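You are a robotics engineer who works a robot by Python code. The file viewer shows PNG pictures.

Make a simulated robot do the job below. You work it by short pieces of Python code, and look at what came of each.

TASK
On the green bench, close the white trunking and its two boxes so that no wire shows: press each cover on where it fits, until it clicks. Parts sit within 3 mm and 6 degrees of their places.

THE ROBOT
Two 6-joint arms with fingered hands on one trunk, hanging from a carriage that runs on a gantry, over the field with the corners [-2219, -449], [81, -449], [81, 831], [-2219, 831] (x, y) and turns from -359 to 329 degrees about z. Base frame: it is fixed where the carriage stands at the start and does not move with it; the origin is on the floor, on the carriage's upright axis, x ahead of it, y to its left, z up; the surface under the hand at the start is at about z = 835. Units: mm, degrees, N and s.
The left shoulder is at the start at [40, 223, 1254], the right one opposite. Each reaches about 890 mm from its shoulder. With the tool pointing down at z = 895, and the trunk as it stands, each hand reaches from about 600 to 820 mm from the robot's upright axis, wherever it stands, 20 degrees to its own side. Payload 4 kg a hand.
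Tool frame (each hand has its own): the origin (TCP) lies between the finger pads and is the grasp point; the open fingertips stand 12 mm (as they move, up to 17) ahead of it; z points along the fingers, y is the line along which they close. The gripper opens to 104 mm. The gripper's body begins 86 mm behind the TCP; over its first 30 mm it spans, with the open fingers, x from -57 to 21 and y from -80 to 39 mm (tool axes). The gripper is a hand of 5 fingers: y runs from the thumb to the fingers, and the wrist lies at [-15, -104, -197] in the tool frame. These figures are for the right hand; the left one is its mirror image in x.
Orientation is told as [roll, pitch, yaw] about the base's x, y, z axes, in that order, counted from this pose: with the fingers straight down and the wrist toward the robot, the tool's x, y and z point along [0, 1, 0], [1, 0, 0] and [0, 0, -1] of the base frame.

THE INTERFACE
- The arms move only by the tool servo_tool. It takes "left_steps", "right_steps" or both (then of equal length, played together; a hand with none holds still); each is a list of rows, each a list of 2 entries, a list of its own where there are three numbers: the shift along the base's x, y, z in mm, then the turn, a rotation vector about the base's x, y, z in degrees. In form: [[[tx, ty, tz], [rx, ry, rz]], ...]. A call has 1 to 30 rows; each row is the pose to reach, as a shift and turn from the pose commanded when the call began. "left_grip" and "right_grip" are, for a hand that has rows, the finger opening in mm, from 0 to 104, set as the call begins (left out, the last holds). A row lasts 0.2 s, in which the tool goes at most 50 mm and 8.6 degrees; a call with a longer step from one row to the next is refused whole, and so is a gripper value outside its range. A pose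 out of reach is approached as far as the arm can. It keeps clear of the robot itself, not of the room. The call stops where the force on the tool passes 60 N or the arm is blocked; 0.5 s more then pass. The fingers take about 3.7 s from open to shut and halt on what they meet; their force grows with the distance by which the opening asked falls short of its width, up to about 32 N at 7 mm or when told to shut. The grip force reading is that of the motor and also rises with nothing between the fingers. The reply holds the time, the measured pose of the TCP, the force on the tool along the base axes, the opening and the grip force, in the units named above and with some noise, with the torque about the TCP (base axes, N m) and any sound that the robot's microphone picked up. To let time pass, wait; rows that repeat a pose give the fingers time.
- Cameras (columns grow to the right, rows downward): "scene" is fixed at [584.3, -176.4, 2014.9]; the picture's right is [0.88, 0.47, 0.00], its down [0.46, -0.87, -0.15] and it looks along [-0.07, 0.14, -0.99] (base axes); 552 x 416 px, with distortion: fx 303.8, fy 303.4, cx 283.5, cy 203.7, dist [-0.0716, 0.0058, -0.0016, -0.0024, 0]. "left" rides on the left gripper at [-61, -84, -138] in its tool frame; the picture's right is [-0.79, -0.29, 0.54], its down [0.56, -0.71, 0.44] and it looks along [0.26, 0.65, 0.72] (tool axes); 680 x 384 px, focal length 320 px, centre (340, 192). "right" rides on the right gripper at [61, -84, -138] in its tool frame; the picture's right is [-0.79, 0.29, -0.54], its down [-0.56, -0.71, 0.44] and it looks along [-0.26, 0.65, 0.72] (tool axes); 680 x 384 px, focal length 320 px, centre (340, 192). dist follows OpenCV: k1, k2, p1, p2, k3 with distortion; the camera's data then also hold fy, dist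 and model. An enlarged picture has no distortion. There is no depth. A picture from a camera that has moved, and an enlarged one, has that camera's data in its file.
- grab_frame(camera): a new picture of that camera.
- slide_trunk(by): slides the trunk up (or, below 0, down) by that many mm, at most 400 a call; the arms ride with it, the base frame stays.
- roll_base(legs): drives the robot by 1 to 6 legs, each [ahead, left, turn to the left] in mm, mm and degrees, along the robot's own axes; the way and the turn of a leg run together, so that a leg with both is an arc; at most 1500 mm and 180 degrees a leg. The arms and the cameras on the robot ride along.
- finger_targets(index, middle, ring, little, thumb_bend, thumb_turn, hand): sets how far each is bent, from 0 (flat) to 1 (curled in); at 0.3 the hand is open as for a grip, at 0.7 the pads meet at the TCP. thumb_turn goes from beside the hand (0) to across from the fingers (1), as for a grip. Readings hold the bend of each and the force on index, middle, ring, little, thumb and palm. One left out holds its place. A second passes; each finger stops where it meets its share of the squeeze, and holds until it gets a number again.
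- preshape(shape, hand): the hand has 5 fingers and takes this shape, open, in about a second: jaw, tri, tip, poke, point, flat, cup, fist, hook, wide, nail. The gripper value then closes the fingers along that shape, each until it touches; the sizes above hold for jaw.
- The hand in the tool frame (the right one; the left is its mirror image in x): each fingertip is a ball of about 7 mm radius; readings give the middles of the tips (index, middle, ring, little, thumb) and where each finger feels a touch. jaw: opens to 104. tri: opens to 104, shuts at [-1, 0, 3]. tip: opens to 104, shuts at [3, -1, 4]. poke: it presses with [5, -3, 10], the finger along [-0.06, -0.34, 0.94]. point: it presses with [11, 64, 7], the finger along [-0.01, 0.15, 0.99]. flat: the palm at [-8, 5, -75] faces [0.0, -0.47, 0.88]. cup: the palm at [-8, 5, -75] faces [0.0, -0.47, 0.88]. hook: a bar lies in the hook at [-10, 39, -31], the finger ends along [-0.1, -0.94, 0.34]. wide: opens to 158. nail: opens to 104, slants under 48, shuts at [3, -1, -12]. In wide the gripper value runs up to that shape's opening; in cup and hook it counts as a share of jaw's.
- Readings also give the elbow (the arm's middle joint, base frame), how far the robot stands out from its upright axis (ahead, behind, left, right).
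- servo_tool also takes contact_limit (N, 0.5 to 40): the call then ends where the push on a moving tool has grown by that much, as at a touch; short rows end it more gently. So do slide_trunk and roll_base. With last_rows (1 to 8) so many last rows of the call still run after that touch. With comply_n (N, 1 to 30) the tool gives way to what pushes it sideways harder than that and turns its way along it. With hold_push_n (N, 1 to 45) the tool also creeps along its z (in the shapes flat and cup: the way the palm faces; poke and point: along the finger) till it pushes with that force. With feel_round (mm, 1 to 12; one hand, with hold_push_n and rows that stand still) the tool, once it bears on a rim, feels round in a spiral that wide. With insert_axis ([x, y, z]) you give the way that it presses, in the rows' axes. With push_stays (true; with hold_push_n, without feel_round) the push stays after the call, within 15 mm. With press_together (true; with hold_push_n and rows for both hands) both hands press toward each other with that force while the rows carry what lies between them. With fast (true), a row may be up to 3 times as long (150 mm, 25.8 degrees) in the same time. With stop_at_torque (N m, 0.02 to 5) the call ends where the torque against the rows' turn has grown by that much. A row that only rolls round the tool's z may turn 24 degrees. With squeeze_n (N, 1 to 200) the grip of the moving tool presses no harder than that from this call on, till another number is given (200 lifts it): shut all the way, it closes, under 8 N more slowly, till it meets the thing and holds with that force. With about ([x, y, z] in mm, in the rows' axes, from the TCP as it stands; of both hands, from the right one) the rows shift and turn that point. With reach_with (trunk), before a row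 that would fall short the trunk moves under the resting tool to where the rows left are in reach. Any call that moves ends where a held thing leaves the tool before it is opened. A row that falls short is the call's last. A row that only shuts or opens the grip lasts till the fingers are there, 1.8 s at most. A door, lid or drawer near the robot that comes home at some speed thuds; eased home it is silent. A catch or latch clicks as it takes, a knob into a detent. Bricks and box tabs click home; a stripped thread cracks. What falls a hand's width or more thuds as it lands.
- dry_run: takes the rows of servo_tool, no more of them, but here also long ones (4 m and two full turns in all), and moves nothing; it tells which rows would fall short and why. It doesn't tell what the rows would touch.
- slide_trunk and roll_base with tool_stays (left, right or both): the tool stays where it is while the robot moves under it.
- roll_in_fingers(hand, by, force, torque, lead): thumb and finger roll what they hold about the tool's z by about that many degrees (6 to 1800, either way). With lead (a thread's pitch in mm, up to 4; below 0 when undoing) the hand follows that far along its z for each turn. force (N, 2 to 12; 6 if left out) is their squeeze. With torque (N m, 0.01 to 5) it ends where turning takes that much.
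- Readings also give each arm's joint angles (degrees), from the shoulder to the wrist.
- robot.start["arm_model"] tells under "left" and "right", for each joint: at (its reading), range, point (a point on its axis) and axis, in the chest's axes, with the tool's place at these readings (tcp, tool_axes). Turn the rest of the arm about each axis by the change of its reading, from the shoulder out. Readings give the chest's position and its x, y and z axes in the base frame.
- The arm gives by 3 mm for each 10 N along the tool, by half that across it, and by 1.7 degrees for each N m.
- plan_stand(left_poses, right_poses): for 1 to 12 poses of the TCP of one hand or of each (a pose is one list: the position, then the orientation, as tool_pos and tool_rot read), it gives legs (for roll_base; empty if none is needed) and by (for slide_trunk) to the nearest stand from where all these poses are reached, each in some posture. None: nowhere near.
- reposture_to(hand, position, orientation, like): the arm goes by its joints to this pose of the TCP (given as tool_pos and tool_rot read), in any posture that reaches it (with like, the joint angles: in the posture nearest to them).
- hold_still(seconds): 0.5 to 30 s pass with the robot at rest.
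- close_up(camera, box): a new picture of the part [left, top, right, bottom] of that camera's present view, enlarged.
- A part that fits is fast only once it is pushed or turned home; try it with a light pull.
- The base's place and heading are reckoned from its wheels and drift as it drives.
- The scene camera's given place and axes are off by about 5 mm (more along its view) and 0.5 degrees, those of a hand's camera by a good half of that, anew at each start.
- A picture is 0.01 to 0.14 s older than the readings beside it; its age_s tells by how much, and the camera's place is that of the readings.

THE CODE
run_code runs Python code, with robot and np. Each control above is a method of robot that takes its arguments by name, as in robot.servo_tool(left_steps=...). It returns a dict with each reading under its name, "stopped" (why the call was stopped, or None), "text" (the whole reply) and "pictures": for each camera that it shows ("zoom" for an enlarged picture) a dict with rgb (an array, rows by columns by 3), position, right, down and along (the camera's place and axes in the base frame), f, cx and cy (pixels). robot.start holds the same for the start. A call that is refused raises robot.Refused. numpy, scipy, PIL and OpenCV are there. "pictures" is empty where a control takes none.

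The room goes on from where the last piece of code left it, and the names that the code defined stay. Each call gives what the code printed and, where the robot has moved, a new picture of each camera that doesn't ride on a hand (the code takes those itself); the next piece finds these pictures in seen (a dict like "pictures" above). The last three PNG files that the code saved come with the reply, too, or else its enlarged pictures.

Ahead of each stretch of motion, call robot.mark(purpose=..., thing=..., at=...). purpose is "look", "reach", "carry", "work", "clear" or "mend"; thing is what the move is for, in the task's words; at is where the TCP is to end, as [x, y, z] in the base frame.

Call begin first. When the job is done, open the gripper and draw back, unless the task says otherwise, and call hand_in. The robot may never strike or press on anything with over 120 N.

Request:
begin()

```text
The code runs in /workdir/runs/start0.
t: 0.0
left_tool_pos: [592.7, 424.8, 1109.5]
left_tool_rot: [0.0, -0.1, 0.0]
left_wrist_force: [-0.1, -0.2, -1.0]
left_wrist_torque: [0.0, 0.0, 0.01]
left_opening: 103.5
left_grasp_force: 0.0
left_shape: jaw
left_bend: [0.3, 0.3, 0.3, 0.3, 0.3, 0.98]
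left_finger forces: [0.1, 0.0, 0.0, 0.0, 0.1, 0.0]
left_fingertips: [[-10.6, 57.7, 3.4], [9.4, 59.2, 3.5], [31.3, 59.0, -0.2], [55.1, 55.3, -18.3], [0.3, -59.4, 2.1]]
left_joint angles: [46.8, 28.0, 0.0, 98.5, 29.0, -107.2, 4.1]
left_elbow: [280.7, 382.4, 1064.9]
right_tool_pos: [452.3, -388.5, 1109.1]
right_tool_rot: [0.0, 0.0, 0.1]
right_wrist_force: [0.7, 0.1, -0.4]
right_wrist_torque: [0.01, -0.03, 0.01]
right_opening: 103.8
right_grasp_force: 0.0
right_shape: jaw
right_bend: [0.3, 0.3, 0.3, 0.3, 0.3, 0.98]
right_finger forces: [0.1, 0.0, 0.0, 0.0, 0.0, 0.1]
right_fingertips: [[11.3, 58.2, 2.7], [-10.1, 59.1, 4.0], [-31.1, 58.9, -0.5], [-55.2, 54.7, -17.9], [0.1, -59.0, 2.4]]
right_joint angles: [18.6, 65.0, 0.0, 135.2, 59.5, -93.6, 40.1]
right_elbow: [116.3, -535.6, 1123.5]
trunk travel left (down, up): [-587.0, 213.0]
robot x, y, heading: [1.7, -0.7, 0.2]
stands out: [668.0, 94.0, 487.0, 616.0]
chest position: [-0.7, 0.8, 1254.6]
chest axes: [[1.0, 0.0, 0.0], [0.0, 1.0, 0.0], [0.0, 0.0, 1.0]]
at 0 s; pictures: scene
```

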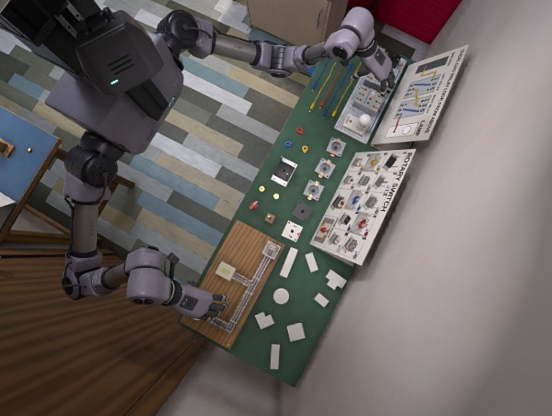

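```python
from PIL import Image
print(robot.start.keys())
p=robot.start['pictures']['scene']
print({k:v for k,v in p.items() if k!='rgb'})
print(robot.start['arm_model'])
r=robot.close_up(camera='scene',box=[170,205,370,395])
z=r['pictures']['zoom']; print({k:v for k,v in z.items() if k!='rgb'}, z['rgb'].shape)
Image.fromarray(z['rgb']).save('a.png')
r=robot.grab_frame(camera='right')
z=r['pictures']['right']; print({k:v for k,v in z.items() if k!='rgb'}, z['rgb'].shape)
Image.fromarray(z['rgb']).save('b.png')
```

```text
dict_keys(['stopped', 'text', 't', 'left_tool_pos', 'left_tool_rot', 'left_wrist_force', 'left_wrist_torque', 'left_opening', 'left_grasp_force', 'left_shape', 'left_bend', 'left_finger forces', 'left_fingertips', 'left_joint angles', 'left_elbow', 'right_tool_pos', 'right_tool_rot', 'right_wrist_force', 'right_wrist_torque', 'right_opening', 'right_grasp_force', 'right_shape', 'right_bend', 'right_finger forces', 'right_fingertips', 'right_joint angles', 'right_elbow', 'trunk travel left (down, up)', 'robot x, y, heading', 'stands out', 'chest position', 'chest axes', 'pictures', 'arm_model'])
{'position': array([ 584.3, -176.4, 2014.9]), 'right': array([0.8844, 0.4668, 0.    ]), 'down': array([ 0.4612, -0.8739, -0.1535]), 'along': array([-0.0716,  0.1357, -0.9882]), 'f': 303.8, 'cx': 283.5, 'cy': 203.7, 'fy': 303.4, 'dist': array([-0.0716,  0.0058, -0.0016, -0.0024,  0.    ]), 'model': 'radial', 'age_s': 0.02}
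{'left': {'at': [46.75, 28.0, 0.0, 98.46, 28.96, -107.18, 4.15], 'range': [[-66.0, 170.0], [-23.0, 147.0], [0.0, 0.0], [2.0, 144.0], [-164.0, 164.0], [-115.0, 115.0], [-172.0, 172.0]], 'point': [[40.0, 152.4, 0.0], [40.0, 223.0, 0.0], [106.4, 271.5, -62.4], [282.1, 384.5, -186.1], [362.0, 391.8, -121.0], [488.1, 439.7, 51.7], [521.2, 439.7, 7.8]], 'axis': [[0.0, -1.0, 0.0], [0.6852, 0.0, 0.7284], [0.0, 0.0, 0.0], [0.3419, -0.883, -0.3216], [-0.5831, 0.069, -0.8094], [-0.0577, -0.9974, -0.0435], [-0.6019, 0.0, 0.7986]], 'slides': [False, False, False, False, False, False, False], 'tcp': [592.5, 424.7, -145.5], 'tool_axes': [[-0.0001, 1.0, 0.0], [1.0, 0.0001, 0.0001], [0.0001, 0.0, -1.0]]}, 'right': {'at': [18.64, 65.02, 0.0, 135.19, 59.52, -93.63, 40.12], 'range': [[-66.0, 170.0], [-23.0, 147.0], [0.0, 0.0], [2.0, 144.0], [-164.0, 164.0], [-115.0, 115.0], [-172.0, 172.0]], 'point': [[40.0, -152.3, 0.0], [40.0, -223.0, 0.0], [53.9, -316.6, -41.3], [115.1, -534.9, -128.0], [194.9, -490.7, -79.4], [347.2, -403.5, 51.8], [380.3, -403.5, 7.9]], 'axis': [[0.0, -1.0, 0.0], [-0.9475, 0.0, -0.3196], [0.0, 0.0, 0.0], [-0.2897, -0.4224, 0.8589], [0.572, 0.643, 0.5092], [0.5144, -0.7648, 0.388], [0.6014, -0.0008, -0.7989]], 'slides': [False, False, False, False, False, False, False], 'tcp': [451.6, -388.7, -145.5], 'tool_axes': [[0.0006, 1.0, -0.0005], [1.0, -0.0006, -0.0005], [-0.0005, -0.0005, -1.0]]}}
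{'position': array([ 584.3, -176.4, 2014.9]), 'right': array([0.8844, 0.4668, 0.    ]), 'down': array([ 0.4612, -0.8739, -0.1535]), 'along': array([-0.0716,  0.1357, -0.9882]), 'f': 638.6, 'cx': 304.6, 'cy': -2.8, 'age_s': 0.02} (417, 552, 3)
{'position': array([ 367.7, -327.2, 1247.2]), 'right': array([ 0.2871, -0.7891,  0.543 ]), 'down': array([-0.7062, -0.5574, -0.4366]), 'along': array([ 0.6472, -0.2582, -0.7173]), 'f': 320.4, 'cx': 340.0, 'cy': 192.0, 'age_s': 0.04} (384, 680, 3)
at 0 s; pictures: a.png, b.png
```

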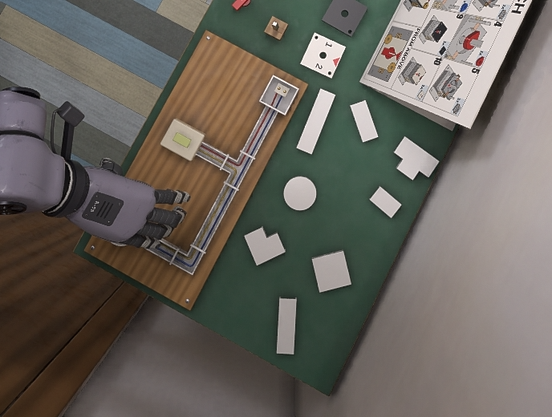

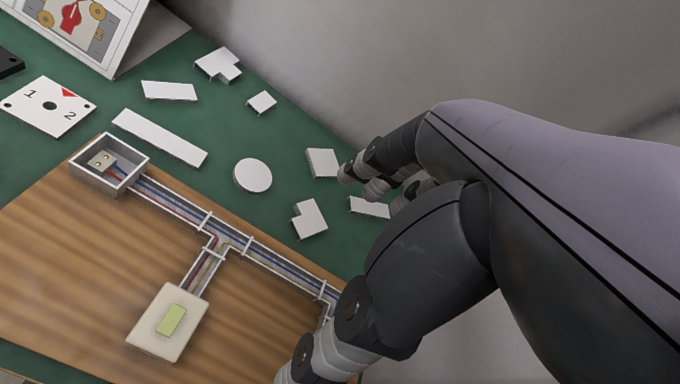

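```python
import cv2, pickle
def cam(p): return {k:(np.array(v) if k in('position','right','down','along') else v) for k,v in p.items()}
def proj(p,P):
    P=np.asarray(P,float); d=P-p['position']
    x=d@p['right']; y=d@p['down']; z=d@p['along']
    x=x/z;y=y/z
    if 'dist' in p and p['dist'] is not None:
        k1,k2,p1,p2,k3=p['dist']; r2=x*x+y*y; k=1+k1*r2+k2*r2*r2+k3*r2**3
        x,y=x*k+2*p1*x*y+p2*(r2+2*x*x), y*k+p1*(r2+2*y*y)+2*p2*x*y
    return np.stack([p['f']*x+p['cx'],p.get('fy',p['f'])*y+p['cy']],-1)
def ray(p,u,v):
    x=(u-p['cx'])/p['f']; y=(v-p['cy'])/p.get('fy',p['f'])
    d=p['along']+x*p['right']+y*p['down']; return d/np.linalg.norm(d)
def unproj(p,u,v,z):
    d=ray(p,u,v); return p['position']+d*(z-p['position'][2])/d[2]
def ortho(p,xr,yr,z,s):
    # image: columns grow with -y, rows grow with -x  (x is up)
    W=int((yr[1]-yr[0])*s);H=int((xr[1]-xr[0])*s)
    Y=yr[1]-(np.arange(W))/s; X=xr[1]-(np.arange(H))/s
    XX,YY=np.meshgrid(X,Y,indexing='ij')
    P=np.stack([XX,YY,np.full_like(XX,z)],-1)
    uv=proj(p,P).astype(np.float32)
    im=cv2.remap(p['rgb'],uv[...,0],uv[...,1],cv2.INTER_CUBIC)
    h,w=p['rgb'].shape[:2]
    m=(uv[...,0]>1)&(uv[...,0]<w-2)&(uv[...,1]>1)&(uv[...,1]<h-2)&((P-p['position'])@p['along']>0)
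    return im,m
def mosaic(ps,xr,yr,z,s):
    acc=None
    for p in ps:
        im,m=ortho(p,xr,yr,z,s)
        if acc is None: acc=np.zeros(im.shape);n=np.zeros(m.shape)
        acc+=im*m[...,None]; n+=m
    return (acc/np.maximum(n,1)[...,None]).astype(np.uint8)
def grid(im,xr,yr,s,step=20):
    im=im.copy(); H,W=im.shape[:2]
    ov=im.copy()
    for x in np.arange(np.ceil(xr[0]/step)*step,xr[1]+.1,step):
        r=int(round((xr[1]-x)*s)); cv2.line(ov,(0,r),(W,r),(255,255,0),1)
    for y in np.arange(np.ceil(yr[0]/step)*step,yr[1]+.1,step):
        c=int(round((yr[1]-y)*s)); cv2.line(ov,(c,0),(c,H),(255,255,0),1)
    im=cv2.addWeighted(im,.8,ov,.2,0)
    for x in np.arange(np.ceil(xr[0]/step)*step,xr[1]+.1,step):
        r=int(round((xr[1]-x)*s)); cv2.putText(im,str(int(x)),(0,r+4),0,.38,(255,255,0),1)
    for y in np.arange(np.ceil(yr[0]/step)*step,yr[1]+.1,step):
        c=int(round((yr[1]-y)*s)); cv2.putText(im,str(int(y)),(c-18,10),0,.35,(255,255,0),1)
    return im
def zoom(c,box):
    return robot.close_up(camera=c,box=[float(b) for b in box])['pictures']['zoom']
def save(im,n): Image.fromarray(im).save(n)
S0=[]
for u in range(170,330,50):
    for v in range(205,360,40):
        S0.append(zoom('scene',[u,v,u+92,min(v+69,416)]))
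print(len(S0),S0[0]['f'],S0[0]['rgb'].shape)
xr=(300,860);yr=(-660,-100)
save(grid(mosaic(S0,xr,yr,840,2),xr,yr,2,40),'a.png')
```

```text
16 1797.8 (417, 552, 3)
at 0 s; pictures: a.png
```

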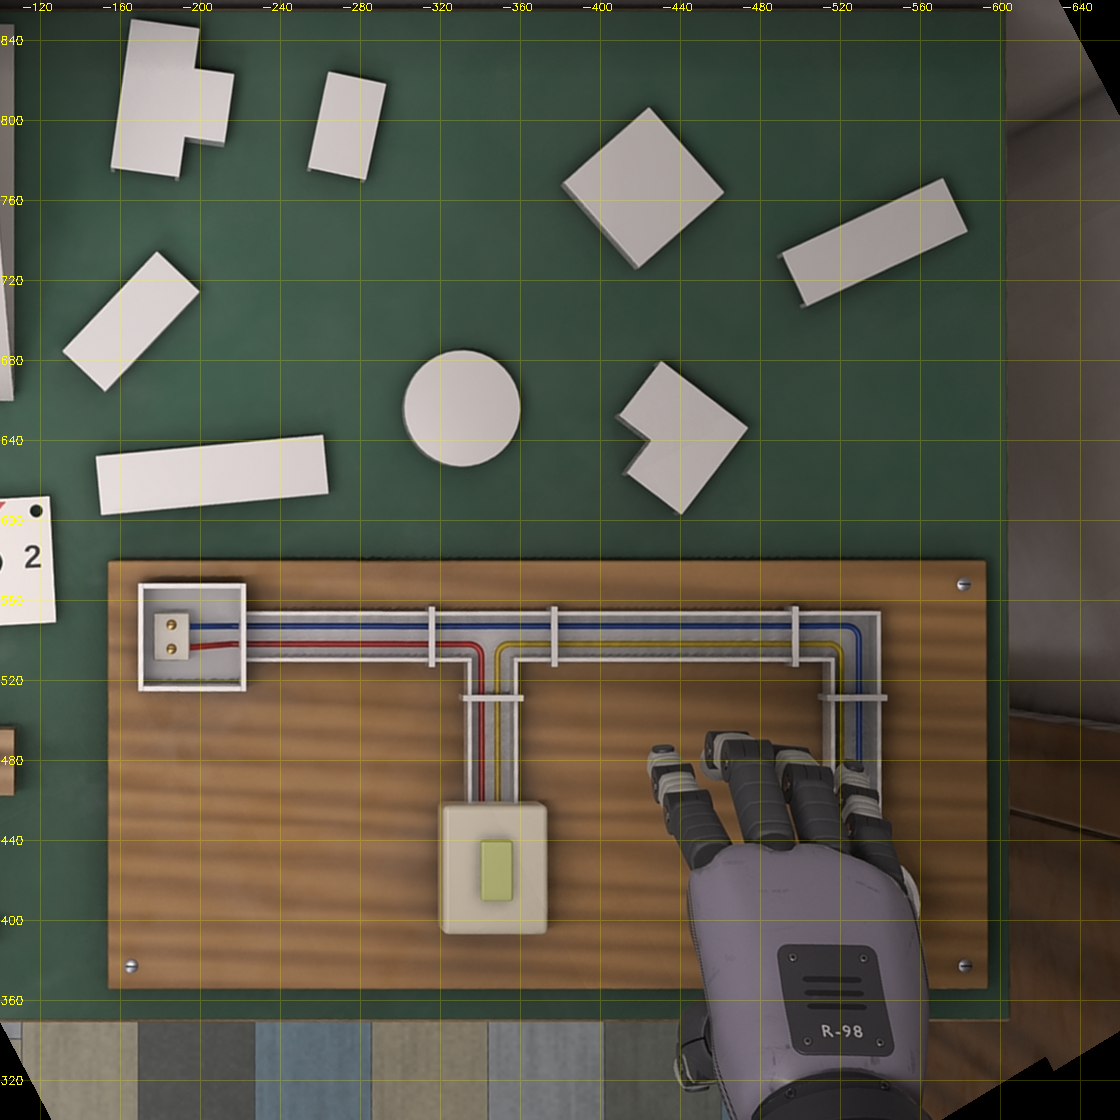

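```python
R0={}
R0['box']=zoom('right',[50,110,210,200])
R0['tee']=zoom('right',[150,190,310,280])
R0['cov1']=zoom('right',[130,35,290,125])
R0['cov2']=zoom('right',[220,140,400,250])
R0['long']=zoom('right',[90,95,230,175])
R0['elb']=zoom('right',[260,255,400,335])
print(R0['box']['rgb'].shape)
save(np.vstack([np.hstack([R0['box']['rgb'],R0['tee']['rgb']]),np.hstack([R0['long']['rgb'],R0['elb']['rgb']])]),'a.png')
save(np.hstack([R0['cov1']['rgb'],R0['cov2']['rgb']]),'b.png')
L0=robot.grab_frame(camera='left')['pictures']['left'];save(L0['rgb'],'c.png')
```

```text
(384, 680, 3)
at 0 s; pictures: a.png, b.png, c.png
```

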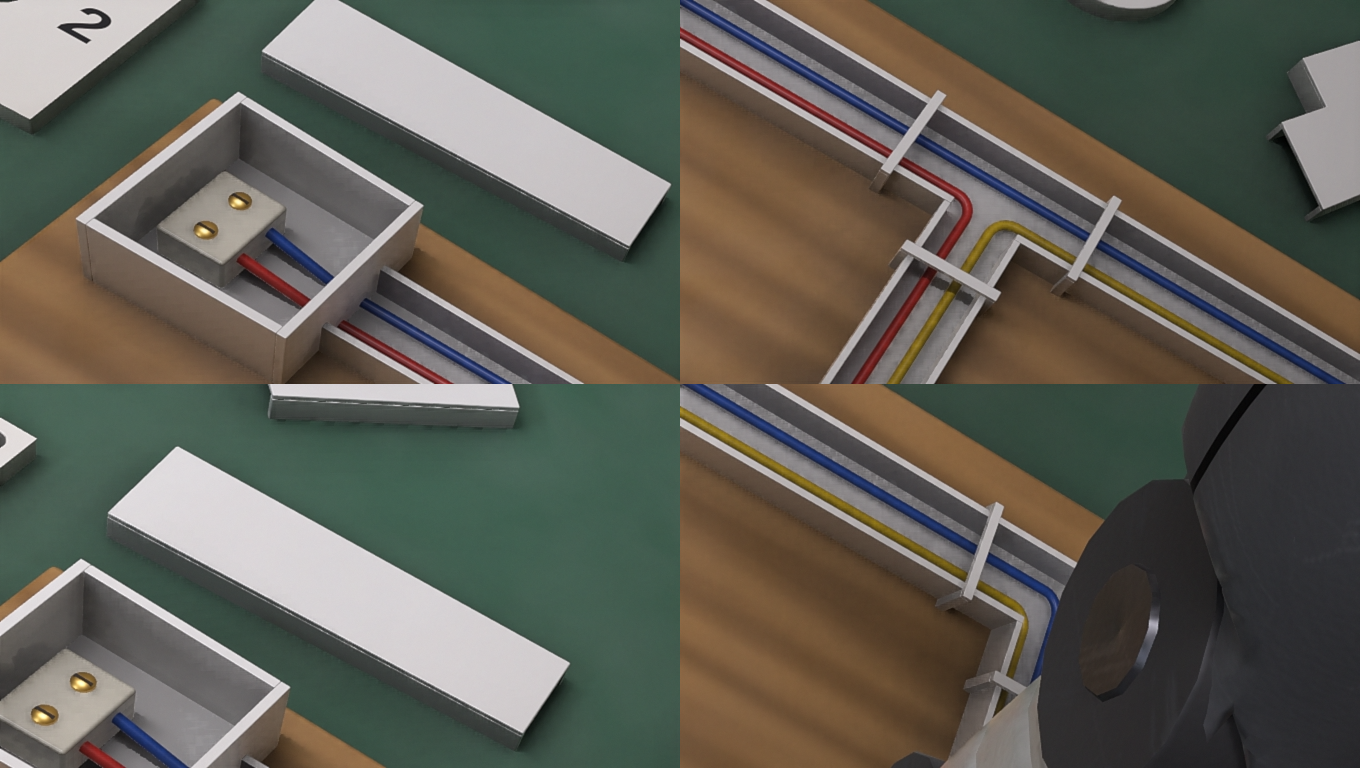

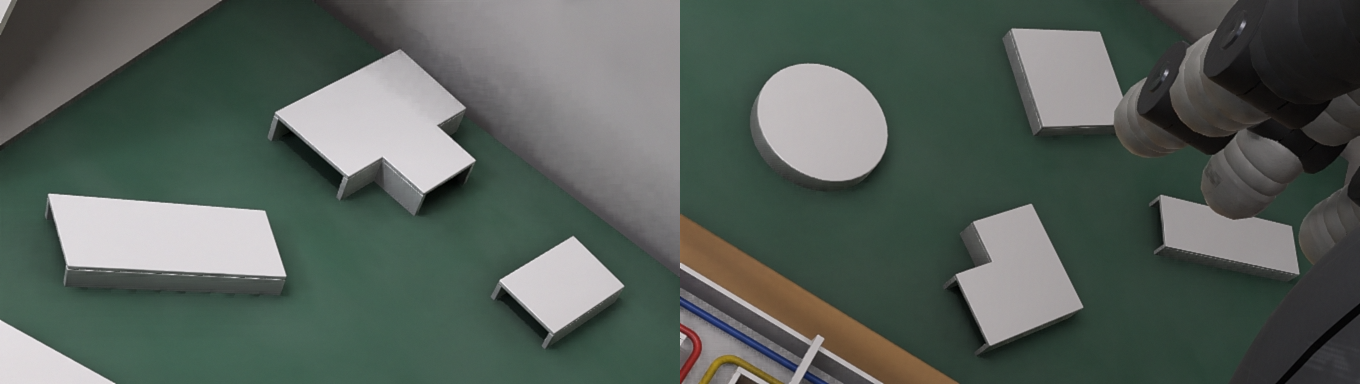

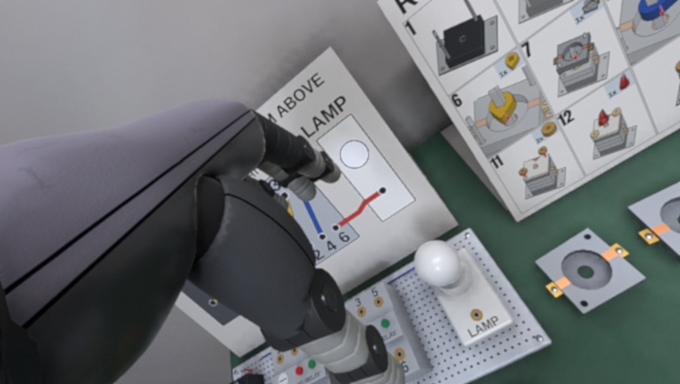

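```python
Z1=zoom('scene',[0,200,288,416]);Z2=zoom('scene',[270,130,450,320])
save(cv2.resize(Z1['rgb'],None,fx=2,fy=2,interpolation=cv2.INTER_CUBIC),'a.png')
save(cv2.resize(Z2['rgb'],None,fx=2,fy=2,interpolation=cv2.INTER_CUBIC),'b.png')
sc=robot.start['pictures']['scene']
xr=(-1200,1000);yr=(-1200,1000)
im=mosaic([sc],xr,yr,0,.5)
im=np.clip(255*(im/255.)**.6,0,255).astype(np.uint8)
save(grid(im,xr,yr,.5,100),'c.png')
```

```text
at 0 s; pictures: a.png, b.png, c.png
```

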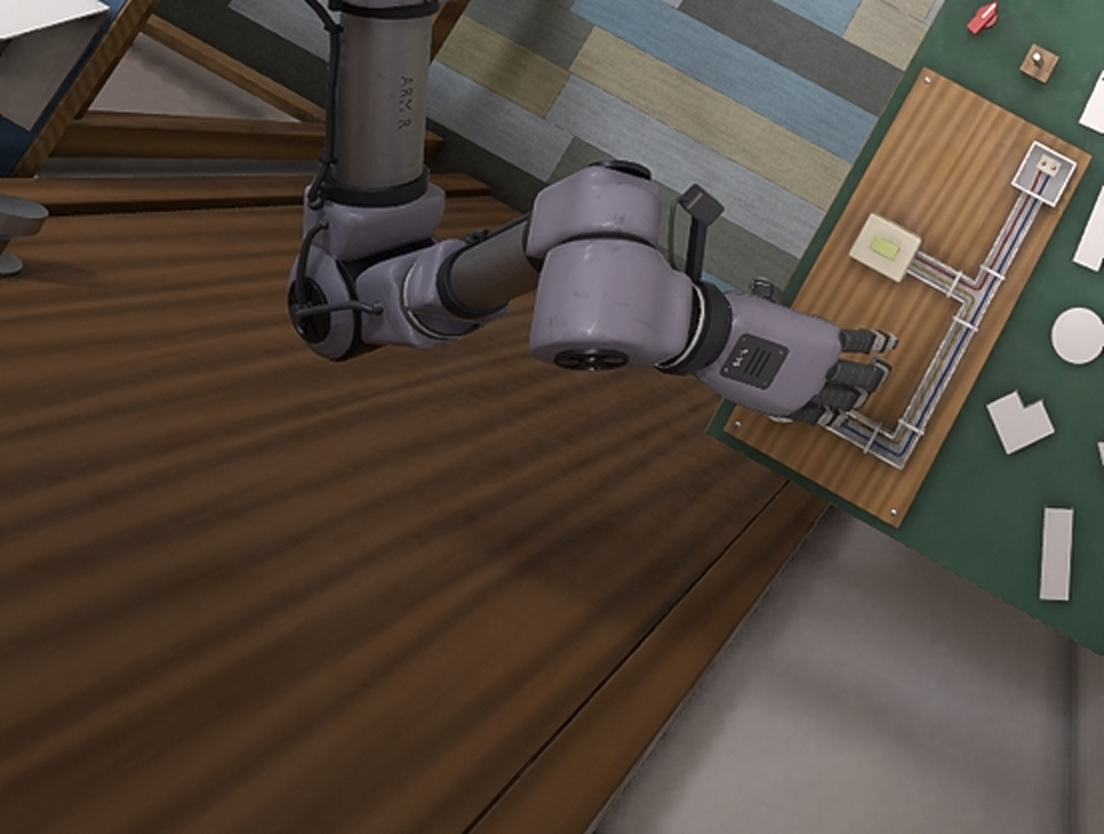

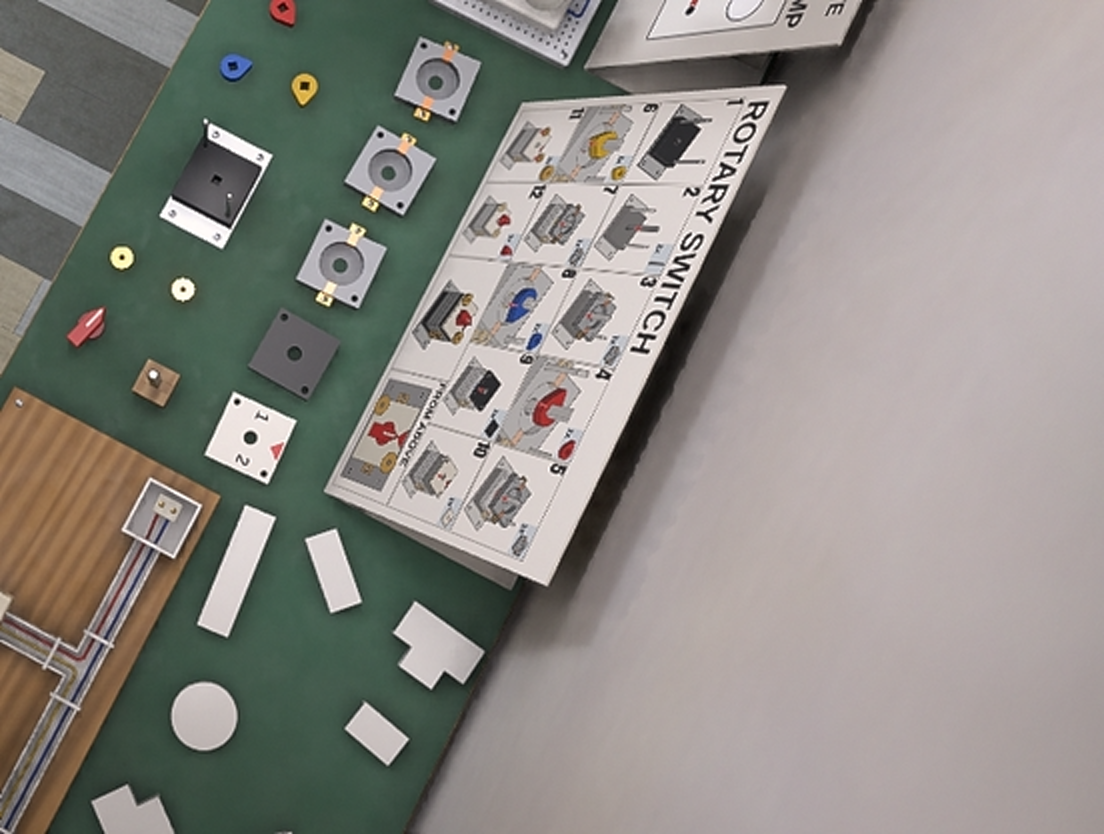

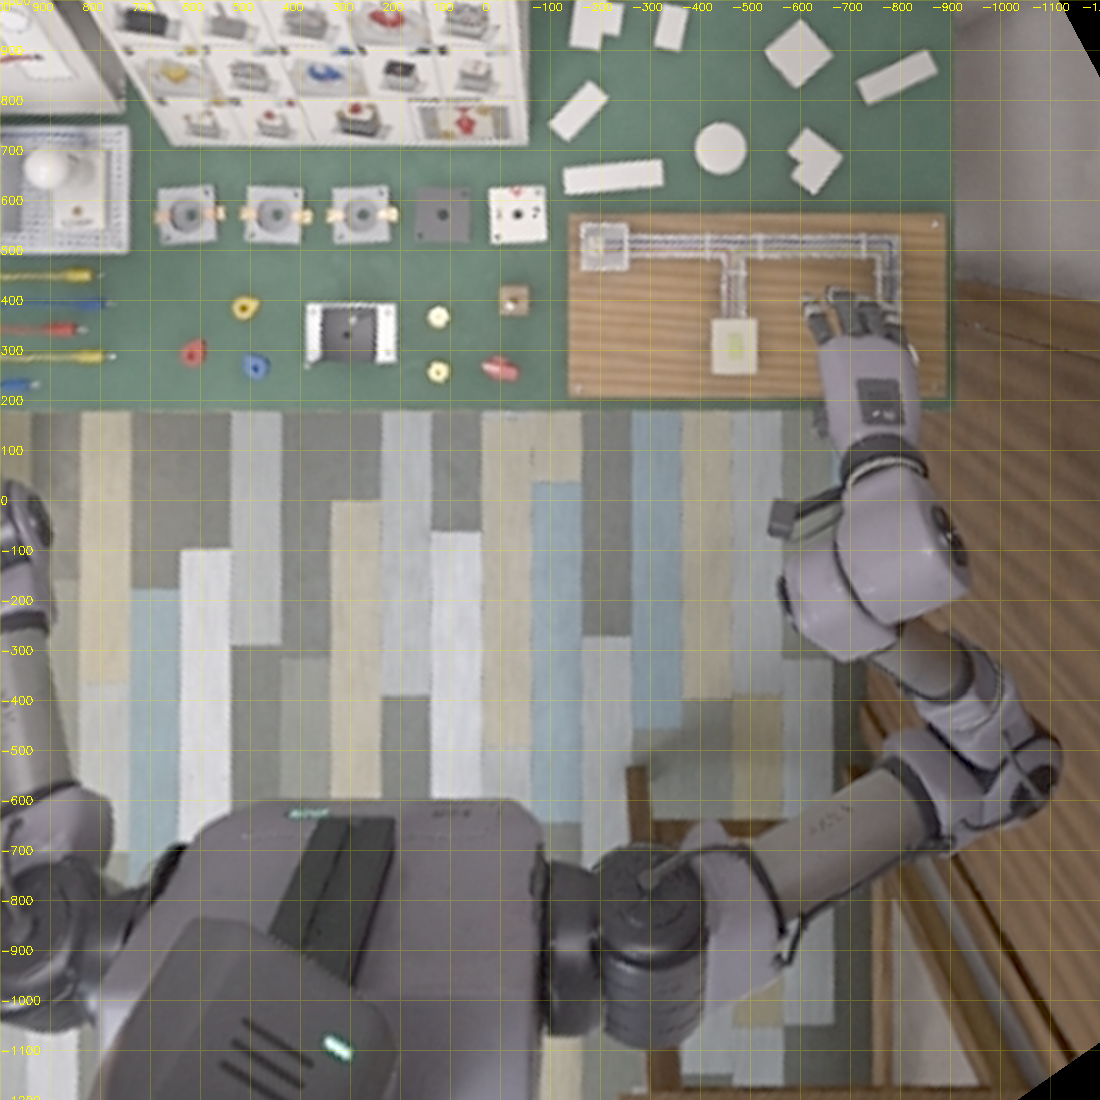

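```python
from scipy.spatial.transform import Rotation as Rot
from scipy.optimize import least_squares
AM=robot.start['arm_model']
R0T=np.array([[0,1,0],[1,0,0],[0,0,-1.]]).T
def Rtool(rpy): return Rot.from_euler('xyz',rpy,degrees=True).as_matrix()@R0T
def rodr(a,th):
    K=np.array([[0,-a[2],a[1]],[a[2],0,-a[0]],[-a[1],a[0],0]]); return np.eye(3)+np.sin(th)*K+(1-np.cos(th))*K@K
def fk(h,q):
    m=AM[h]; R=np.eye(3);t=np.zeros(3);pts=[]
    for i in range(7):
        p=np.array(m['point'][i]);a=np.array(m['axis'][i])
        pts.append(R@p+t)
        if i==2: continue
        Ri=rodr(a/np.linalg.norm(a),np.radians(q[i]-m['at'][i]))
        t=t+R@(p-Ri@p);R=R@Ri
    return R@np.array(m['tcp'])+t,R@np.array(m['tool_axes']).T,np.array(pts)
IDX=[0,1,3,4,5,6]
def ik(h,pos,rpy,stand=(0,0,0,1254.6),q0=None):
    m=AM[h];Rb=rodr([0,0,1],np.radians(stand[2]));c=np.array([stand[0],stand[1],stand[3]])
    P=Rb.T@(np.array(pos)-c);Rt=Rb.T@Rtool(rpy)
    lo=np.array(m['range'])[IDX,0];hi=np.array(m['range'])[IDX,1]
    def full(x):
        q=np.zeros(7);q[IDX]=x;return q
    def f(x):
        p,R,_=fk(h,full(x)); return np.r_[p-P,200*Rot.from_matrix(R@Rt.T).as_rotvec()]
    x0=np.clip(np.array(m['at'] if q0 is None else q0)[IDX],lo+.1,hi-.1)
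    s=least_squares(f,x0,bounds=(lo,hi),max_nfev=60)
    q=full(s.x);pts=fk(h,q)[2]@Rb.T+c
    return q,np.linalg.norm(s.fun),pts,min((s.x-lo).min(),(hi-s.x).min())
np.set_printoptions(precision=1,suppress=True,linewidth=170)
poses={'long_pick':([623,-206,845],5),'long_put':([542,-437,860],0),'m89_pick':([739,-538,845],25),'m89_put':([542,-268,860],0),
'm68_pick':([699,-165,845],47),'m68_put':([475,-528,860],90),'s49_pick':([797,-273,845],78),'s49_put':([485,-347,860],90),
'T_pick':([808,-187,845],82),'T_put':([533,-347,860],0),'L_pick':([655,-430,845],-38),'L_put':([542,-500,860],0),
'sq_pick':([766,-422,845],41),'sq_put':([542,-197,870],0),'rd_pick':([656,-331,845],0),'rd_put':([412,-528,870],-20)}
for st in [(0,0,0,1254.6),(0,0,0,1400)]:
    print(st)
    for k,(p,y) in poses.items():
        q,e,pts,mg=ik('right',p,[0,0,y],st)
        print(k,q,round(e,1),'mg',round(mg),'elbow',pts[3],'wr',pts[5])
```

```text
(0, 0, 0, 1254.6)
long_pick [ 26.5  -7.9   0.   84.3  -4.9 -73.9  -4.1] 0.0 mg 15 elbow [ 219.1 -175.9  963. ] wr [ 520.2 -230.  1042.2]
long_put [ 12.6  30.6   0.   98.7  29.  -73.2   4.6] 0.0 mg 42 elbow [ 134.3 -398.2  972.3] wr [ 437.5 -451.9 1057.2]
m89_pick [ 63.3  25.    0.   17.8  41.  -50.  -59.5] 60.1 mg 16 elbow [ 332.2 -368.6 1141.7] wr [ 582.  -544.9 1046. ]
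m89_put [ 14.4  -0.5   0.  105.6  -0.5 -83.   -0.1] 0.0 mg 22 elbow [ 155.1 -219.9  929. ] wr [ 437.5 -282.9 1057.2]
m68_pick [ 50.1  -2.7   0.   47.8  24.9 -71.9 -47.6] 0.0 mg 20 elbow [ 323.1 -206.8 1057.4] wr [ 638.6 -251.6 1042.2]
m68_put [  38.6   41.     0.    54.    67.7 -111.  -103.2] 0.0 mg 4 elbow [ 225.7 -448.7 1070.6] wr [ 489.9 -632.5 1057.3]
s49_pick [ 67.5   6.3   0.   17.3  37.9 -64.7 -90.9] 90.6 mg 15 elbow [ 367.6 -260.9 1151.8] wr [ 662.1 -344.7 1058.2]
s49_put [  24.1   28.8    0.    90.    68.3 -109.   -74.9] 0.0 mg 6 elbow [ 190.9 -388.7  991.7] wr [ 499.9 -451.5 1057.3]
T_pick [ 67.9  -0.1   0.   16.8  35.6 -62.4 -89.4] 95.1 mg 15 elbow [ 370.1 -222.1 1153. ] wr [ 671.5 -272.1 1057.6]
T_put [ 11.9  15.5   0.  106.4  14.2 -80.8   4.4] 0.0 mg 34 elbow [ 138.  -315.2  936.5] wr [ 428.5 -361.9 1057.2]
L_pick [ 36.2  10.9   0.   62.7 -11.8 -68.4  35.3] 0.0 mg 34 elbow [ 264.1 -287.8  999.9] wr [ 563.4 -377.5 1042.2]
L_put [ 13.4  38.9   0.   91.6  38.4 -67.7   1.1] 0.0 mg 47 elbow [ 131.5 -438.9 1001. ] wr [ 437.5 -514.9 1057.2]
sq_pick [ 65.2  17.1   0.   17.6  39.8 -54.9 -67.5] 57.9 mg 16 elbow [ 351.3 -324.2 1144.4] wr [ 623.5 -462.9 1047.8]
sq_put [ 15.5 -14.4   0.  104.8 -13.5 -82.8  -3.7] 0.0 mg 9 elbow [ 158.3 -137.2  941.6] wr [ 437.5 -211.9 1067.2]
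rd_pick [ 32.6   7.6   0.   74.    8.  -69.8  -2.2] 0.0 mg 31 elbow [ 249.4 -268.4  983.7] wr [ 551.5 -345.9 1042.2]
rd_put [-35.3  79.2   0.  113.6  25.  -43.4  71.9] 8.0 mg 30 elbow [  27.5 -561.  1184.6] wr [ 317.  -501.3 1064.4]
(0, 0, 0, 1400)
long_pick [ 25.2  -6.    0.   59.2  -3.9 -47.6  -2.6] 0.0 mg 17 elbow [ 213.  -186.9 1103.2] wr [ 520.2 -230.  1042.2]
long_put [ 12.2  21.8   0.   76.   25.3 -52.3  -6.5] 0.0 mg 45 elbow [ 137.  -351.1 1094.2] wr [ 437.5 -451.9 1057.2]
m89_pick [ 51.6  22.1   0.   17.9  47.2 -34.4 -65.4] 106.7 mg 16 elbow [ 308.7 -352.5 1225.8] wr [ 540.7 -511.1 1070.9]
m89_put [  9.6  -0.4   0.   84.4  -0.4 -57.    0. ] 0.0 mg 23 elbow [ 127.3 -220.8 1065.8] wr [ 437.5 -282.9 1057.2]
m68_pick [ 53.6  -2.6   0.   15.9  33.2 -42.3 -64. ] 27.5 mg 14 elbow [ 334.5 -207.1 1220.3] wr [ 602.9 -244.8 1050.5]
m68_put [  45.8   32.7    0.    20.3   53.1  -89.2 -126.7] 21.9 mg 18 elbow [ 268.6 -409.1 1220. ] wr [ 467.9 -612.2 1070.8]
s49_pick [ 56.6   4.9   0.   17.3  40.1 -50.  -97.6] 132.4 mg 15 elbow [ 343.  -252.4 1236.8] wr [ 615.7 -327.  1086.2]
s49_put [ 25.   20.7   0.   63.9  55.3 -95.7 -96.9] 0.0 mg 19 elbow [ 203.6 -344.4 1121.1] wr [ 499.9 -451.5 1057.3]
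T_pick [ 57.1  -1.1   0.   16.7  37.2 -48.1 -96.4] 137.5 mg 15 elbow [ 345.3 -216.3 1238.6] wr [ 623.6 -259.9 1086.5]
T_put [  8.5  10.9   0.   84.7  11.6 -56.2  -1.2] 0.0 mg 34 elbow [ 119.7 -288.3 1070.3] wr [ 428.5 -361.9 1057.2]
L_pick [ 44.2   8.8   0.   19.  -23.9 -34.2  50. ] 0.0 mg 17 elbow [ 298.7 -275.9 1177.3] wr [ 563.5 -377.5 1042.2]
L_put [ 15.6  28.2   0.   67.6  35.3 -49.5 -13.7] 0.0 mg 51 elbow [ 150.9 -385.4 1116. ] wr [ 437.5 -514.9 1057.2]
sq_pick [ 53.7  14.8   0.   17.7  44.8 -39.2 -74.1] 103.3 mg 16 elbow [ 326.1 -311.  1227.7] wr [ 577.7 -434.8 1071.9]
sq_put [  9.6 -10.5   0.   84.9 -11.1 -57.6   1.1] 0.0 mg 12 elbow [ 126.4 -160.  1071.6] wr [ 437.5 -211.9 1067.2]
rd_pick [ 35.1   5.9   0.   43.3   8.9 -41.7  -6.5] 0.0 mg 29 elbow [ 261.5 -258.5 1137.4] wr [ 551.5 -345.9 1042.2]
rd_put [-14.1  38.9   0.   93.2  19.8 -45.   31.3] 0.0 mg 51 elbow [   4.3 -439.  1132.9] wr [ 308.7 -506.3 1067.2]
at 0 s; pictures: none, as the robot has not moved
```

```python
def tri(obs):
    A=np.zeros((3,3));b=np.zeros(3)
    for o,d in obs:
        M=np.eye(3)-np.outer(d,d);A+=M;b+=M@o
    P=np.linalg.solve(A,b)
    return P,[round(float(np.linalg.norm(np.cross(P-o,d))),1) for o,d in obs]
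def sray(c,r):
    P=np.array([860-r/2,-100-c/2,840.]);d=P-sc['position'];return sc['position'],d/np.linalg.norm(d)
def hr(p,u,v): return p['position'],ray(p,u,v)
for n,s,k,uv in [('box near-left',(139,690),'box',(76,219)),('box near-right',(246,690),'box',(286,338)),('box far-right',(246,584),'box',(423,204)),('box far-left',(139,584),'box',(239,93)),
 ('board corner',(108,561),'box',(214,99)),('long nl',(101,515),'long',(107,130)),('long fl',(96,457),'long',(177,63)),('long fr',(323,435),'long',(570,279)),('long nr',(329,493),'long',(523,349)),
 ('bridge1 far',(432,607),'tee',(261,93)),('bridge2 far',(555,607),'tee',(437,199)),('T inner',(468,662),'tee',(266,200)),('T c',(131,19),'cov1',(400,50)),('T c2',(111,168),'cov1',(275,114)),('s49',(329,72),'cov1',(573,236)),('L',(748,428),'cov2',(403,307)),('sq',(564,182),'cov2',(332,29)),('sq2',(639,267),'cov2',(361,127))]:
    print(n,*tri([sray(*s),hr(R0[k],*uv)]))
import time,itertools
t0=time.time()
res=[]
for hd in (20,35,50):
  for y in (-50,-120,-190,-260):
    out={}
    for k,(p,yw) in list(poses.items())+[('m68_alt',([475,-528,860],-90))]:
        best=[]
        for z in (1255,1330,1400):
            q,e,pts,mg=ik('right',p,[0,0,yw],(78,y,hd,z),q0=[20,30,0,80,20,-70,-yw*.7])
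            if e<.5 and pts[3][1]>-620: best.append(z)
        out[k]=best
    print(hd,y,{k:v for k,v in out.items() if len(v)<3})
print(time.time()-t0)
```

```text
box near-left [ 519.4 -172.4  875.7] [3.5, 3.5]
box near-right [ 519.2 -224.4  878. ] [3.5, 3.5]
box far-right [ 570.1 -224.3  879.7] [3.3, 3.3]
box far-left [ 570.6 -172.6  876.9] [3.5, 3.5]
board corner [ 581.7 -157.1  846.1] [3.7, 3.7]
long nl [ 604.5 -153.5  843.1] [3.6, 3.6]
long fl [ 633.3 -151.   843.9] [3.5, 3.5]
long fr [ 643.1 -263.8  847.5] [3.0, 3.0]
long nr [ 614.3 -266.7  847.7] [3.0, 3.0]
bridge1 far [ 557.9 -315.1  870.8] [2.8, 2.8]
bridge2 far [ 557.4 -374.   873.2] [2.1, 2.1]
T inner [ 531.1 -332.8  870.9] [3.0, 3.0]
T c [ 850.  -168.   846.8] [2.6, 2.6]
T c2 [ 776.1 -158.3  846.8] [2.9, 2.9]
s49 [ 823.3 -266.2  846.3] [2.2, 2.2]
L [ 645.  -471.1  855.8] [1.1, 1.1]
sq [ 767.9 -382.7  847.7] [2.0, 2.0]
sq2 [ 725.6 -419.2  847.6] [1.3, 1.3]
20 -50 {'long_put': [1400], 'm89_pick': [1255, 1330], 'm68_put': [1400], 's49_pick': [1255], 's49_put': [1330, 1400], 'T_pick': [1255], 'T_put': [1330, 1400], 'L_put': [1400], 'sq_pick': [1255, 1330], 'rd_put': [], 'm68_alt': [1330, 1400]}
20 -120 {'long_put': [1330, 1400], 'm68_put': [], 's49_pick': [1255], 's49_put': [1330, 1400], 'T_pick': [1255], 'L_put': [1400], 'sq_put': [1330, 1400], 'rd_put': [], 'm68_alt': [1330, 1400]}
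20 -190 {'long_put': [1330, 1400], 'm68_put': [], 's49_pick': [1255, 1330], 's49_put': [1330, 1400], 'T_pick': [1255], 'L_put': [1400], 'sq_put': [], 'rd_put': [], 'm68_alt': [1330, 1400]}
20 -260 {'long_pick': [1400], 'm89_pick': [1330, 1400], 'm89_put': [], 'm68_put': [], 's49_pick': [1255], 'T_pick': [], 'L_put': [1400], 'sq_put': [], 'rd_put': [1330, 1400], 'm68_alt': [1330, 1400]}
35 -50 {'long_put': [], 'm89_pick': [1330], 'm89_put': [1330, 1400], 'm68_put': [], 's49_pick': [1255, 1330], 's49_put': [], 'T_pick': [1255, 1330], 'T_put': [1400], 'L_pick': [1400], 'L_put': [], 'sq_pick': [1330, 1400], 'rd_pick': [1330, 1400], 'rd_put': [], 'm68_alt': []}
35 -120 {'long_put': [1400], 'm89_pick': [1330, 1400], 'm68_put': [], 's49_put': [1400], 'T_pick': [1255, 1330], 'T_put': [1330, 1400], 'L_pick': [1330, 1400], 'L_put': [], 'sq_pick': [1330, 1400], 'rd_pick': [1330, 1400], 'rd_put': [], 'm68_alt': [1400]}
35 -190 {'long_put': [], 'm89_pick': [1400], 'm68_put': [], 's49_put': [], 'T_pick': [1255, 1330], 'L_put': [], 'sq_pick': [1330, 1400], 'rd_put': [], 'm68_alt': [1400]}
35 -260 {'long_put': [1400], 'm89_pick': [], 'm68_put': [], 's49_put': [], 'T_pick': [1255, 1330], 'L_put': [], 'sq_pick': [1330, 1400], 'sq_put': [1400], 'rd_put': [], 'm68_alt': [1400]}
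50 -50 {'long_pick': [1400], 'long_put': [], 'm89_pick': [], 'm89_put': [1400], 'm68_pick': [1400], 'm68_put': [], 's49_pick': [1330, 1400], 's49_put': [], 'T_put': [], 'L_pick': [], 'L_put': [], 'sq_pick': [1400], 'sq_put': [1400], 'rd_pick': [1400], 'rd_put': [], 'm68_alt': []}
50 -120 {'long_pick': [1330, 1400], 'long_put': [], 'm89_pick': [1400], 'm89_put': [1330, 1400], 'm68_pick': [1330, 1400], 'm68_put': [], 's49_pick': [1330, 1400], 's49_put': [], 'T_put': [], 'L_pick': [1400], 'L_put': [], 'sq_pick': [1400], 'sq_put': [1330, 1400], 'rd_pick': [1400], 'rd_put': [], 'm68_alt': []}
50 -190 {'long_put': [], 'm89_pick': [1400], 'm68_put': [], 's49_put': [], 'T_put': [1400], 'L_pick': [1400], 'L_put': [], 'sq_pick': [1400], 'rd_pick': [1330, 1400], 'rd_put': [], 'm68_alt': []}
50 -260 {'long_put': [], 'm89_pick': [], 'm68_put': [], 's49_put': [], 'T_put': [1330, 1400], 'L_pick': [1400], 'L_put': [], 'sq_pick': [1400], 'rd_pick': [1330, 1400], 'rd_put': [], 'm68_alt': []}
18.341740369796753
at 0 s; pictures: none, as the robot has not moved
```

```python
poses={'long_pick':([623,-206,847],5),'long_put':([542,-437,868],0),'m89_pick':([739,-538,847],25),'m89_put':([542,-268,868],0),
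'm68_pick':([699,-165,847],47),'m68_put':([475,-525,868],90),'m68_alt':([475,-525,868],-90),'s49_pick':([792,-273,847],78),'s49_put':([485,-347,868],90),
'T_pick':([784,-175,847],82),'T_put':([542,-320,870],0),'L_pick':([658,-428,847],-38),'L_put':([542,-498,870],0),
'sq_pick':([766,-422,847],41),'sq_put':([542,-197,878],0),'sq_alt':([542,-197,878],90),'rd_pick':([656,-331,847],0),'rd_put':([412,-525,878],20),'rd_alt':([412,-525,878],-40)}
zs=(1200,1250,1300,1350,1400,1450)
for st in [(78,-60,8),(78,-120,8),(78,-60,15),(78,-120,15),(78,-60,0),(78,-120,0)]:
    print(st)
    for k,(p,yw) in poses.items():
        s=''
        for z in zs:
            q,e,pts,mg=ik('right',p,[0,0,yw],(*st,z),q0=[20,30,0,80,20,-70,-yw*.7])
            s+= '   --      ' if e>.5 else ' %3d/%4d/%3d'%(mg,pts[3][1],q[3])
        print('  %-10s'%k,s)
```

```text
m68_put       --        36/-670/105  41/-655/102  39/-623/ 95  35/-588/ 87  33/-554/ 76
  m68_alt       --         --         3/-440/112  11/-427/105  20/-415/ 96  28/-403/ 86
  s49_pick     27/-335/ 35   --         --         --         --         --      
  s49_put      14/-576/129  19/-545/124  21/-514/119  22/-486/111  25/-462/103  29/-441/ 93
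  T_pick       21/-281/ 33   --         --         --         --         --      
  T_put        12/-279/131  15/-289/127  16/-298/121  17/-306/113  18/-312/105  19/-316/ 95
  L_pick       21/-361/101  29/-360/ 96  29/-358/ 90  28/-356/ 82  28/-352/ 72  27/-348/ 60
  L_put         --        18/-646/125  25/-591/118  32/-549/111  41/-516/102  48/-487/ 93
  sq_pick      31/-436/ 71  37/-429/ 65  43/-421/ 56  40/-410/ 42   --         --      
  sq_put        --         --         --         --         --         0/-205/ 89
  sq_alt        --         --         3/-289/107  11/-293/101  18/-296/ 92  19/-299/ 83
  rd_pick      23/-322/108  23/-324/103  23/-326/ 97  23/-326/ 89  23/-326/ 80  23/-324/ 69
  rd_put        --         --         --         --        15/-635/112  25/-590/105
  rd_alt        --         --         9/-632/134  18/-556/125  28/-513/115  33/-481/105
(78, -60, 15)
  long_pick    21/-231/119  21/-239/114  21/-245/107  21/-248/100  22/-250/ 91  22/-249/ 80
  long_put      --         --         --        30/-553/112  37/-507/104  42/-468/ 94
  m89_pick     48/-514/ 72  52/-496/ 66  54/-474/ 56  39/-447/ 41   --         --      
  m89_put       5/-322/138  11/-322/132  17/-319/126  25/-315/118  28/-310/109  27/-304/ 99
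  m68_pick     22/-271/100  29/-271/ 95  30/-270/ 89  29/-267/ 81  29/-262/ 72  28/-256/ 59
  m68_put       --         --         --        33/-593/ 85  45/-568/ 78  40/-532/ 66
  m68_alt       --         --        11/-557/120  15/-503/110  22/-465/100  30/-433/ 89
  s49_pick     20/-323/ 50  27/-314/ 40   --         --         --         --      
  s49_put       --         --        25/-589/118  31/-552/112  40/-512/103  43/-475/ 94
  T_pick       19/-266/ 55  26/-262/ 47  27/-253/ 29   --         --         --      
  T_put         3/-498/140   9/-455/134  16/-424/127  24/-399/119  33/-379/110  36/-361/100
  L_pick       21/-440/109  29/-423/103  37/-405/ 96  45/-388/ 88  43/-370/ 78  41/-352/ 66
  L_put         --         --         --        16/-596/103  32/-549/ 98  39/-507/ 90
  sq_pick      37/-446/ 74  41/-433/ 67  46/-416/ 58  43/-395/ 45   --         --      
  sq_put        6/-155/133   8/-174/129   9/-193/123  11/-208/116  13/-220/108  15/-229/ 98
  sq_alt       10/-409/126  13/-391/122  16/-373/116  20/-357/109  25/-342/101  30/-328/ 91
  rd_pick      27/-415/116  32/-400/111  39/-384/104  42/-368/ 96  40/-352/ 86  37/-337/ 75
  rd_put        --         --         --         --         --        10/-573/ 93
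  rd_alt        --         --         --         --         7/-575/111  18/-522/101
(78, -120, 15)
  long_pick     7/-210/114   9/-224/109  10/-237/103  12/-248/ 96  13/-257/ 87  14/-263/ 76
  long_put      --         --        19/-592/124  26/-544/117  35/-508/108  45/-478/ 98
  m89_pick     47/-562/ 83  51/-544/ 77  55/-523/ 69  57/-500/ 59  40/-473/ 42   --      
  m89_put      10/-240/133  11/-257/129  13/-273/123  14/-286/115  16/-295/107  17/-302/ 97
  m68_pick     21/-267/ 97  21/-271/ 92  21/-275/ 86  21/-277/ 78  21/-278/ 68  22/-275/ 55
  m68_put       --         --         --        31/-654/ 97  42/-626/ 90  45/-589/ 80
  m68_alt       --         --         0/-517/119   9/-489/111  17/-464/102  26/-443/ 91
  s49_pick     21/-349/ 54  28/-343/ 45  21/-331/ 23   --         --         --      
  s49_put       --        14/-638/129  20/-597/123  27/-557/116  35/-521/108  38/-489/ 98
  T_pick       22/-287/ 54  29/-285/ 44  22/-279/ 24   --         --         --      
  T_put         5/-359/138  11/-363/132  17/-364/126  25/-363/118  26/-360/109  25/-356/ 99
  L_pick       17/-418/109  25/-412/103  34/-403/ 97  37/-394/ 89  35/-384/ 79  34/-372/ 67
  L_put         --         --         --        30/-617/112  37/-569/104  42/-530/ 95
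  sq_pick      35/-475/ 80  40/-464/ 74  46/-450/ 67  50/-433/ 56  36/-413/ 38   --      
  sq_put        --         --         --         --         3/-217/103   6/-234/ 93
  sq_alt        --         3/-346/120   9/-342/114  15/-339/108  22/-336/ 99  26/-331/ 90
  rd_pick      24/-379/115  33/-377/110  33/-372/103  32/-366/ 95  31/-359/ 86  30/-351/ 75
  rd_put        --         --         --         --         --        13/-613/102
  rd_alt        --         --         --         7/-634/126  17/-570/116  23/-528/106
(78, -60, 0)
  long_pick     0/-148/104   1/-158/100   3/-169/ 94   5/-181/ 87   7/-192/ 78   9/-202/ 66
  long_put     18/-483/125  23/-457/120  30/-433/113  37/-411/106  41/-393/ 98  39/-378/ 88
  m89_pick     39/-440/ 51  39/-432/ 41   --         --         --         --      
  m89_put       4/-173/124   6/-183/120   8/-194/114   9/-205/108  11/-215/ 99  13/-225/ 90
  m68_pick     10/-210/ 82  11/-214/ 77  12/-219/ 70  13/-224/ 62  14/-230/ 49  15/-237/ 23
  m68_put      19/-590/ 97  19/-571/ 93  18/-547/ 87  18/-522/ 80  20/-496/ 69  23/-472/ 55
  m68_alt       --         2/-396/109  10/-384/103  18/-372/ 96  26/-361/ 87  34/-351/ 77
  s49_pick      --         --         --         --         --         --      
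  s49_put       8/-486/119   9/-462/115  11/-438/109  14/-416/102  18/-397/ 93  23/-381/ 82
  T_pick        --         --         --         --         --         --      
  T_put        15/-263/126  20/-265/122  20/-267/116  20/-269/109  21/-271/101  21/-273/ 91
  L_pick       26/-316/ 93  28/-313/ 88  27/-311/ 81  27/-309/ 73  27/-307/ 62  26/-305/ 48
  L_put        22/-567/121  28/-532/115  34/-499/109  41/-471/102  50/-446/ 93  47/-424/ 84
  sq_pick      34/-382/ 49  37/-377/ 39   --         --         --         --      
  sq_put        --         --         --         --         --         2/-162/ 88
  sq_alt        --         --         0/-251/101   8/-253/ 94  15/-255/ 86  18/-258/ 75
  rd_pick      23/-283/101  23/-283/ 96  23/-283/ 90  23/-283/ 82  23/-283/ 73  23/-283/ 60
  rd_put        --         --         --        14/-617/111  31/-566/107  39/-525/ 98
  rd_alt        --         --        16/-559/127  25/-496/118  34/-455/109  42/-425/ 99
(78, -120, 0)
  long_pick     --         --         --         --         0/-212/ 73   3/-227/ 61
  long_put     16/-432/127  21/-421/122  27/-411/116  32/-401/108  31/-393/100  30/-386/ 90
  m89_pick     36/-474/ 64  43/-468/ 57  42/-460/ 46  19/-452/ 21   --         --      
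  m89_put       --         --         --         --         1/-217/ 96   4/-234/ 87
  m68_pick      3/-225/ 78   4/-232/ 73   5/-239/ 67   6/-248/ 57   8/-256/ 44   --      
  m68_put      21/-639/107  20/-616/103  19/-590/ 98  20/-563/ 90  21/-537/ 81  24/-513/ 69
  m68_alt       --         2/-381/110   9/-376/104  17/-371/ 98  24/-368/ 89  26/-365/ 79
  s49_pick      --         --         --         --         --         --      
  s49_put       --         1/-444/118   5/-427/112  10/-413/105  15/-402/ 96  22/-394/ 86
  T_pick        --         --         --         --         --         --      
  T_put         2/-220/124   4/-231/120   6/-243/114   8/-255/108  10/-267/ 99  12/-277/ 90
  L_pick       18/-318/ 93  19/-320/ 88  19/-322/ 81  19/-324/ 73  20/-327/ 63  20/-330/ 49
  L_put        18/-545/125  23/-519/120  29/-495/114  37/-473/106  42/-455/ 98  39/-439/ 88
  sq_pick      33/-409/ 58  33/-406/ 50  32/-402/ 38   --         --         --      
  sq_put        --         --         --         --         --         --      
  sq_alt        --         --         2/-248/ 98   8/-257/ 92  10/-265/ 84  11/-274/ 74
  rd_pick      12/-278/100  13/-283/ 95  13/-288/ 89  14/-293/ 81  15/-299/ 72  16/-304/ 60
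  rd_put        --         --         --        22/-634/121  30/-582/113  38/-543/105
  rd_alt        --         5/-534/138  13/-493/130  21/-463/122  31/-441/112  36/-424/102
at 0 s; pictures: none, as the robot has not moved
```

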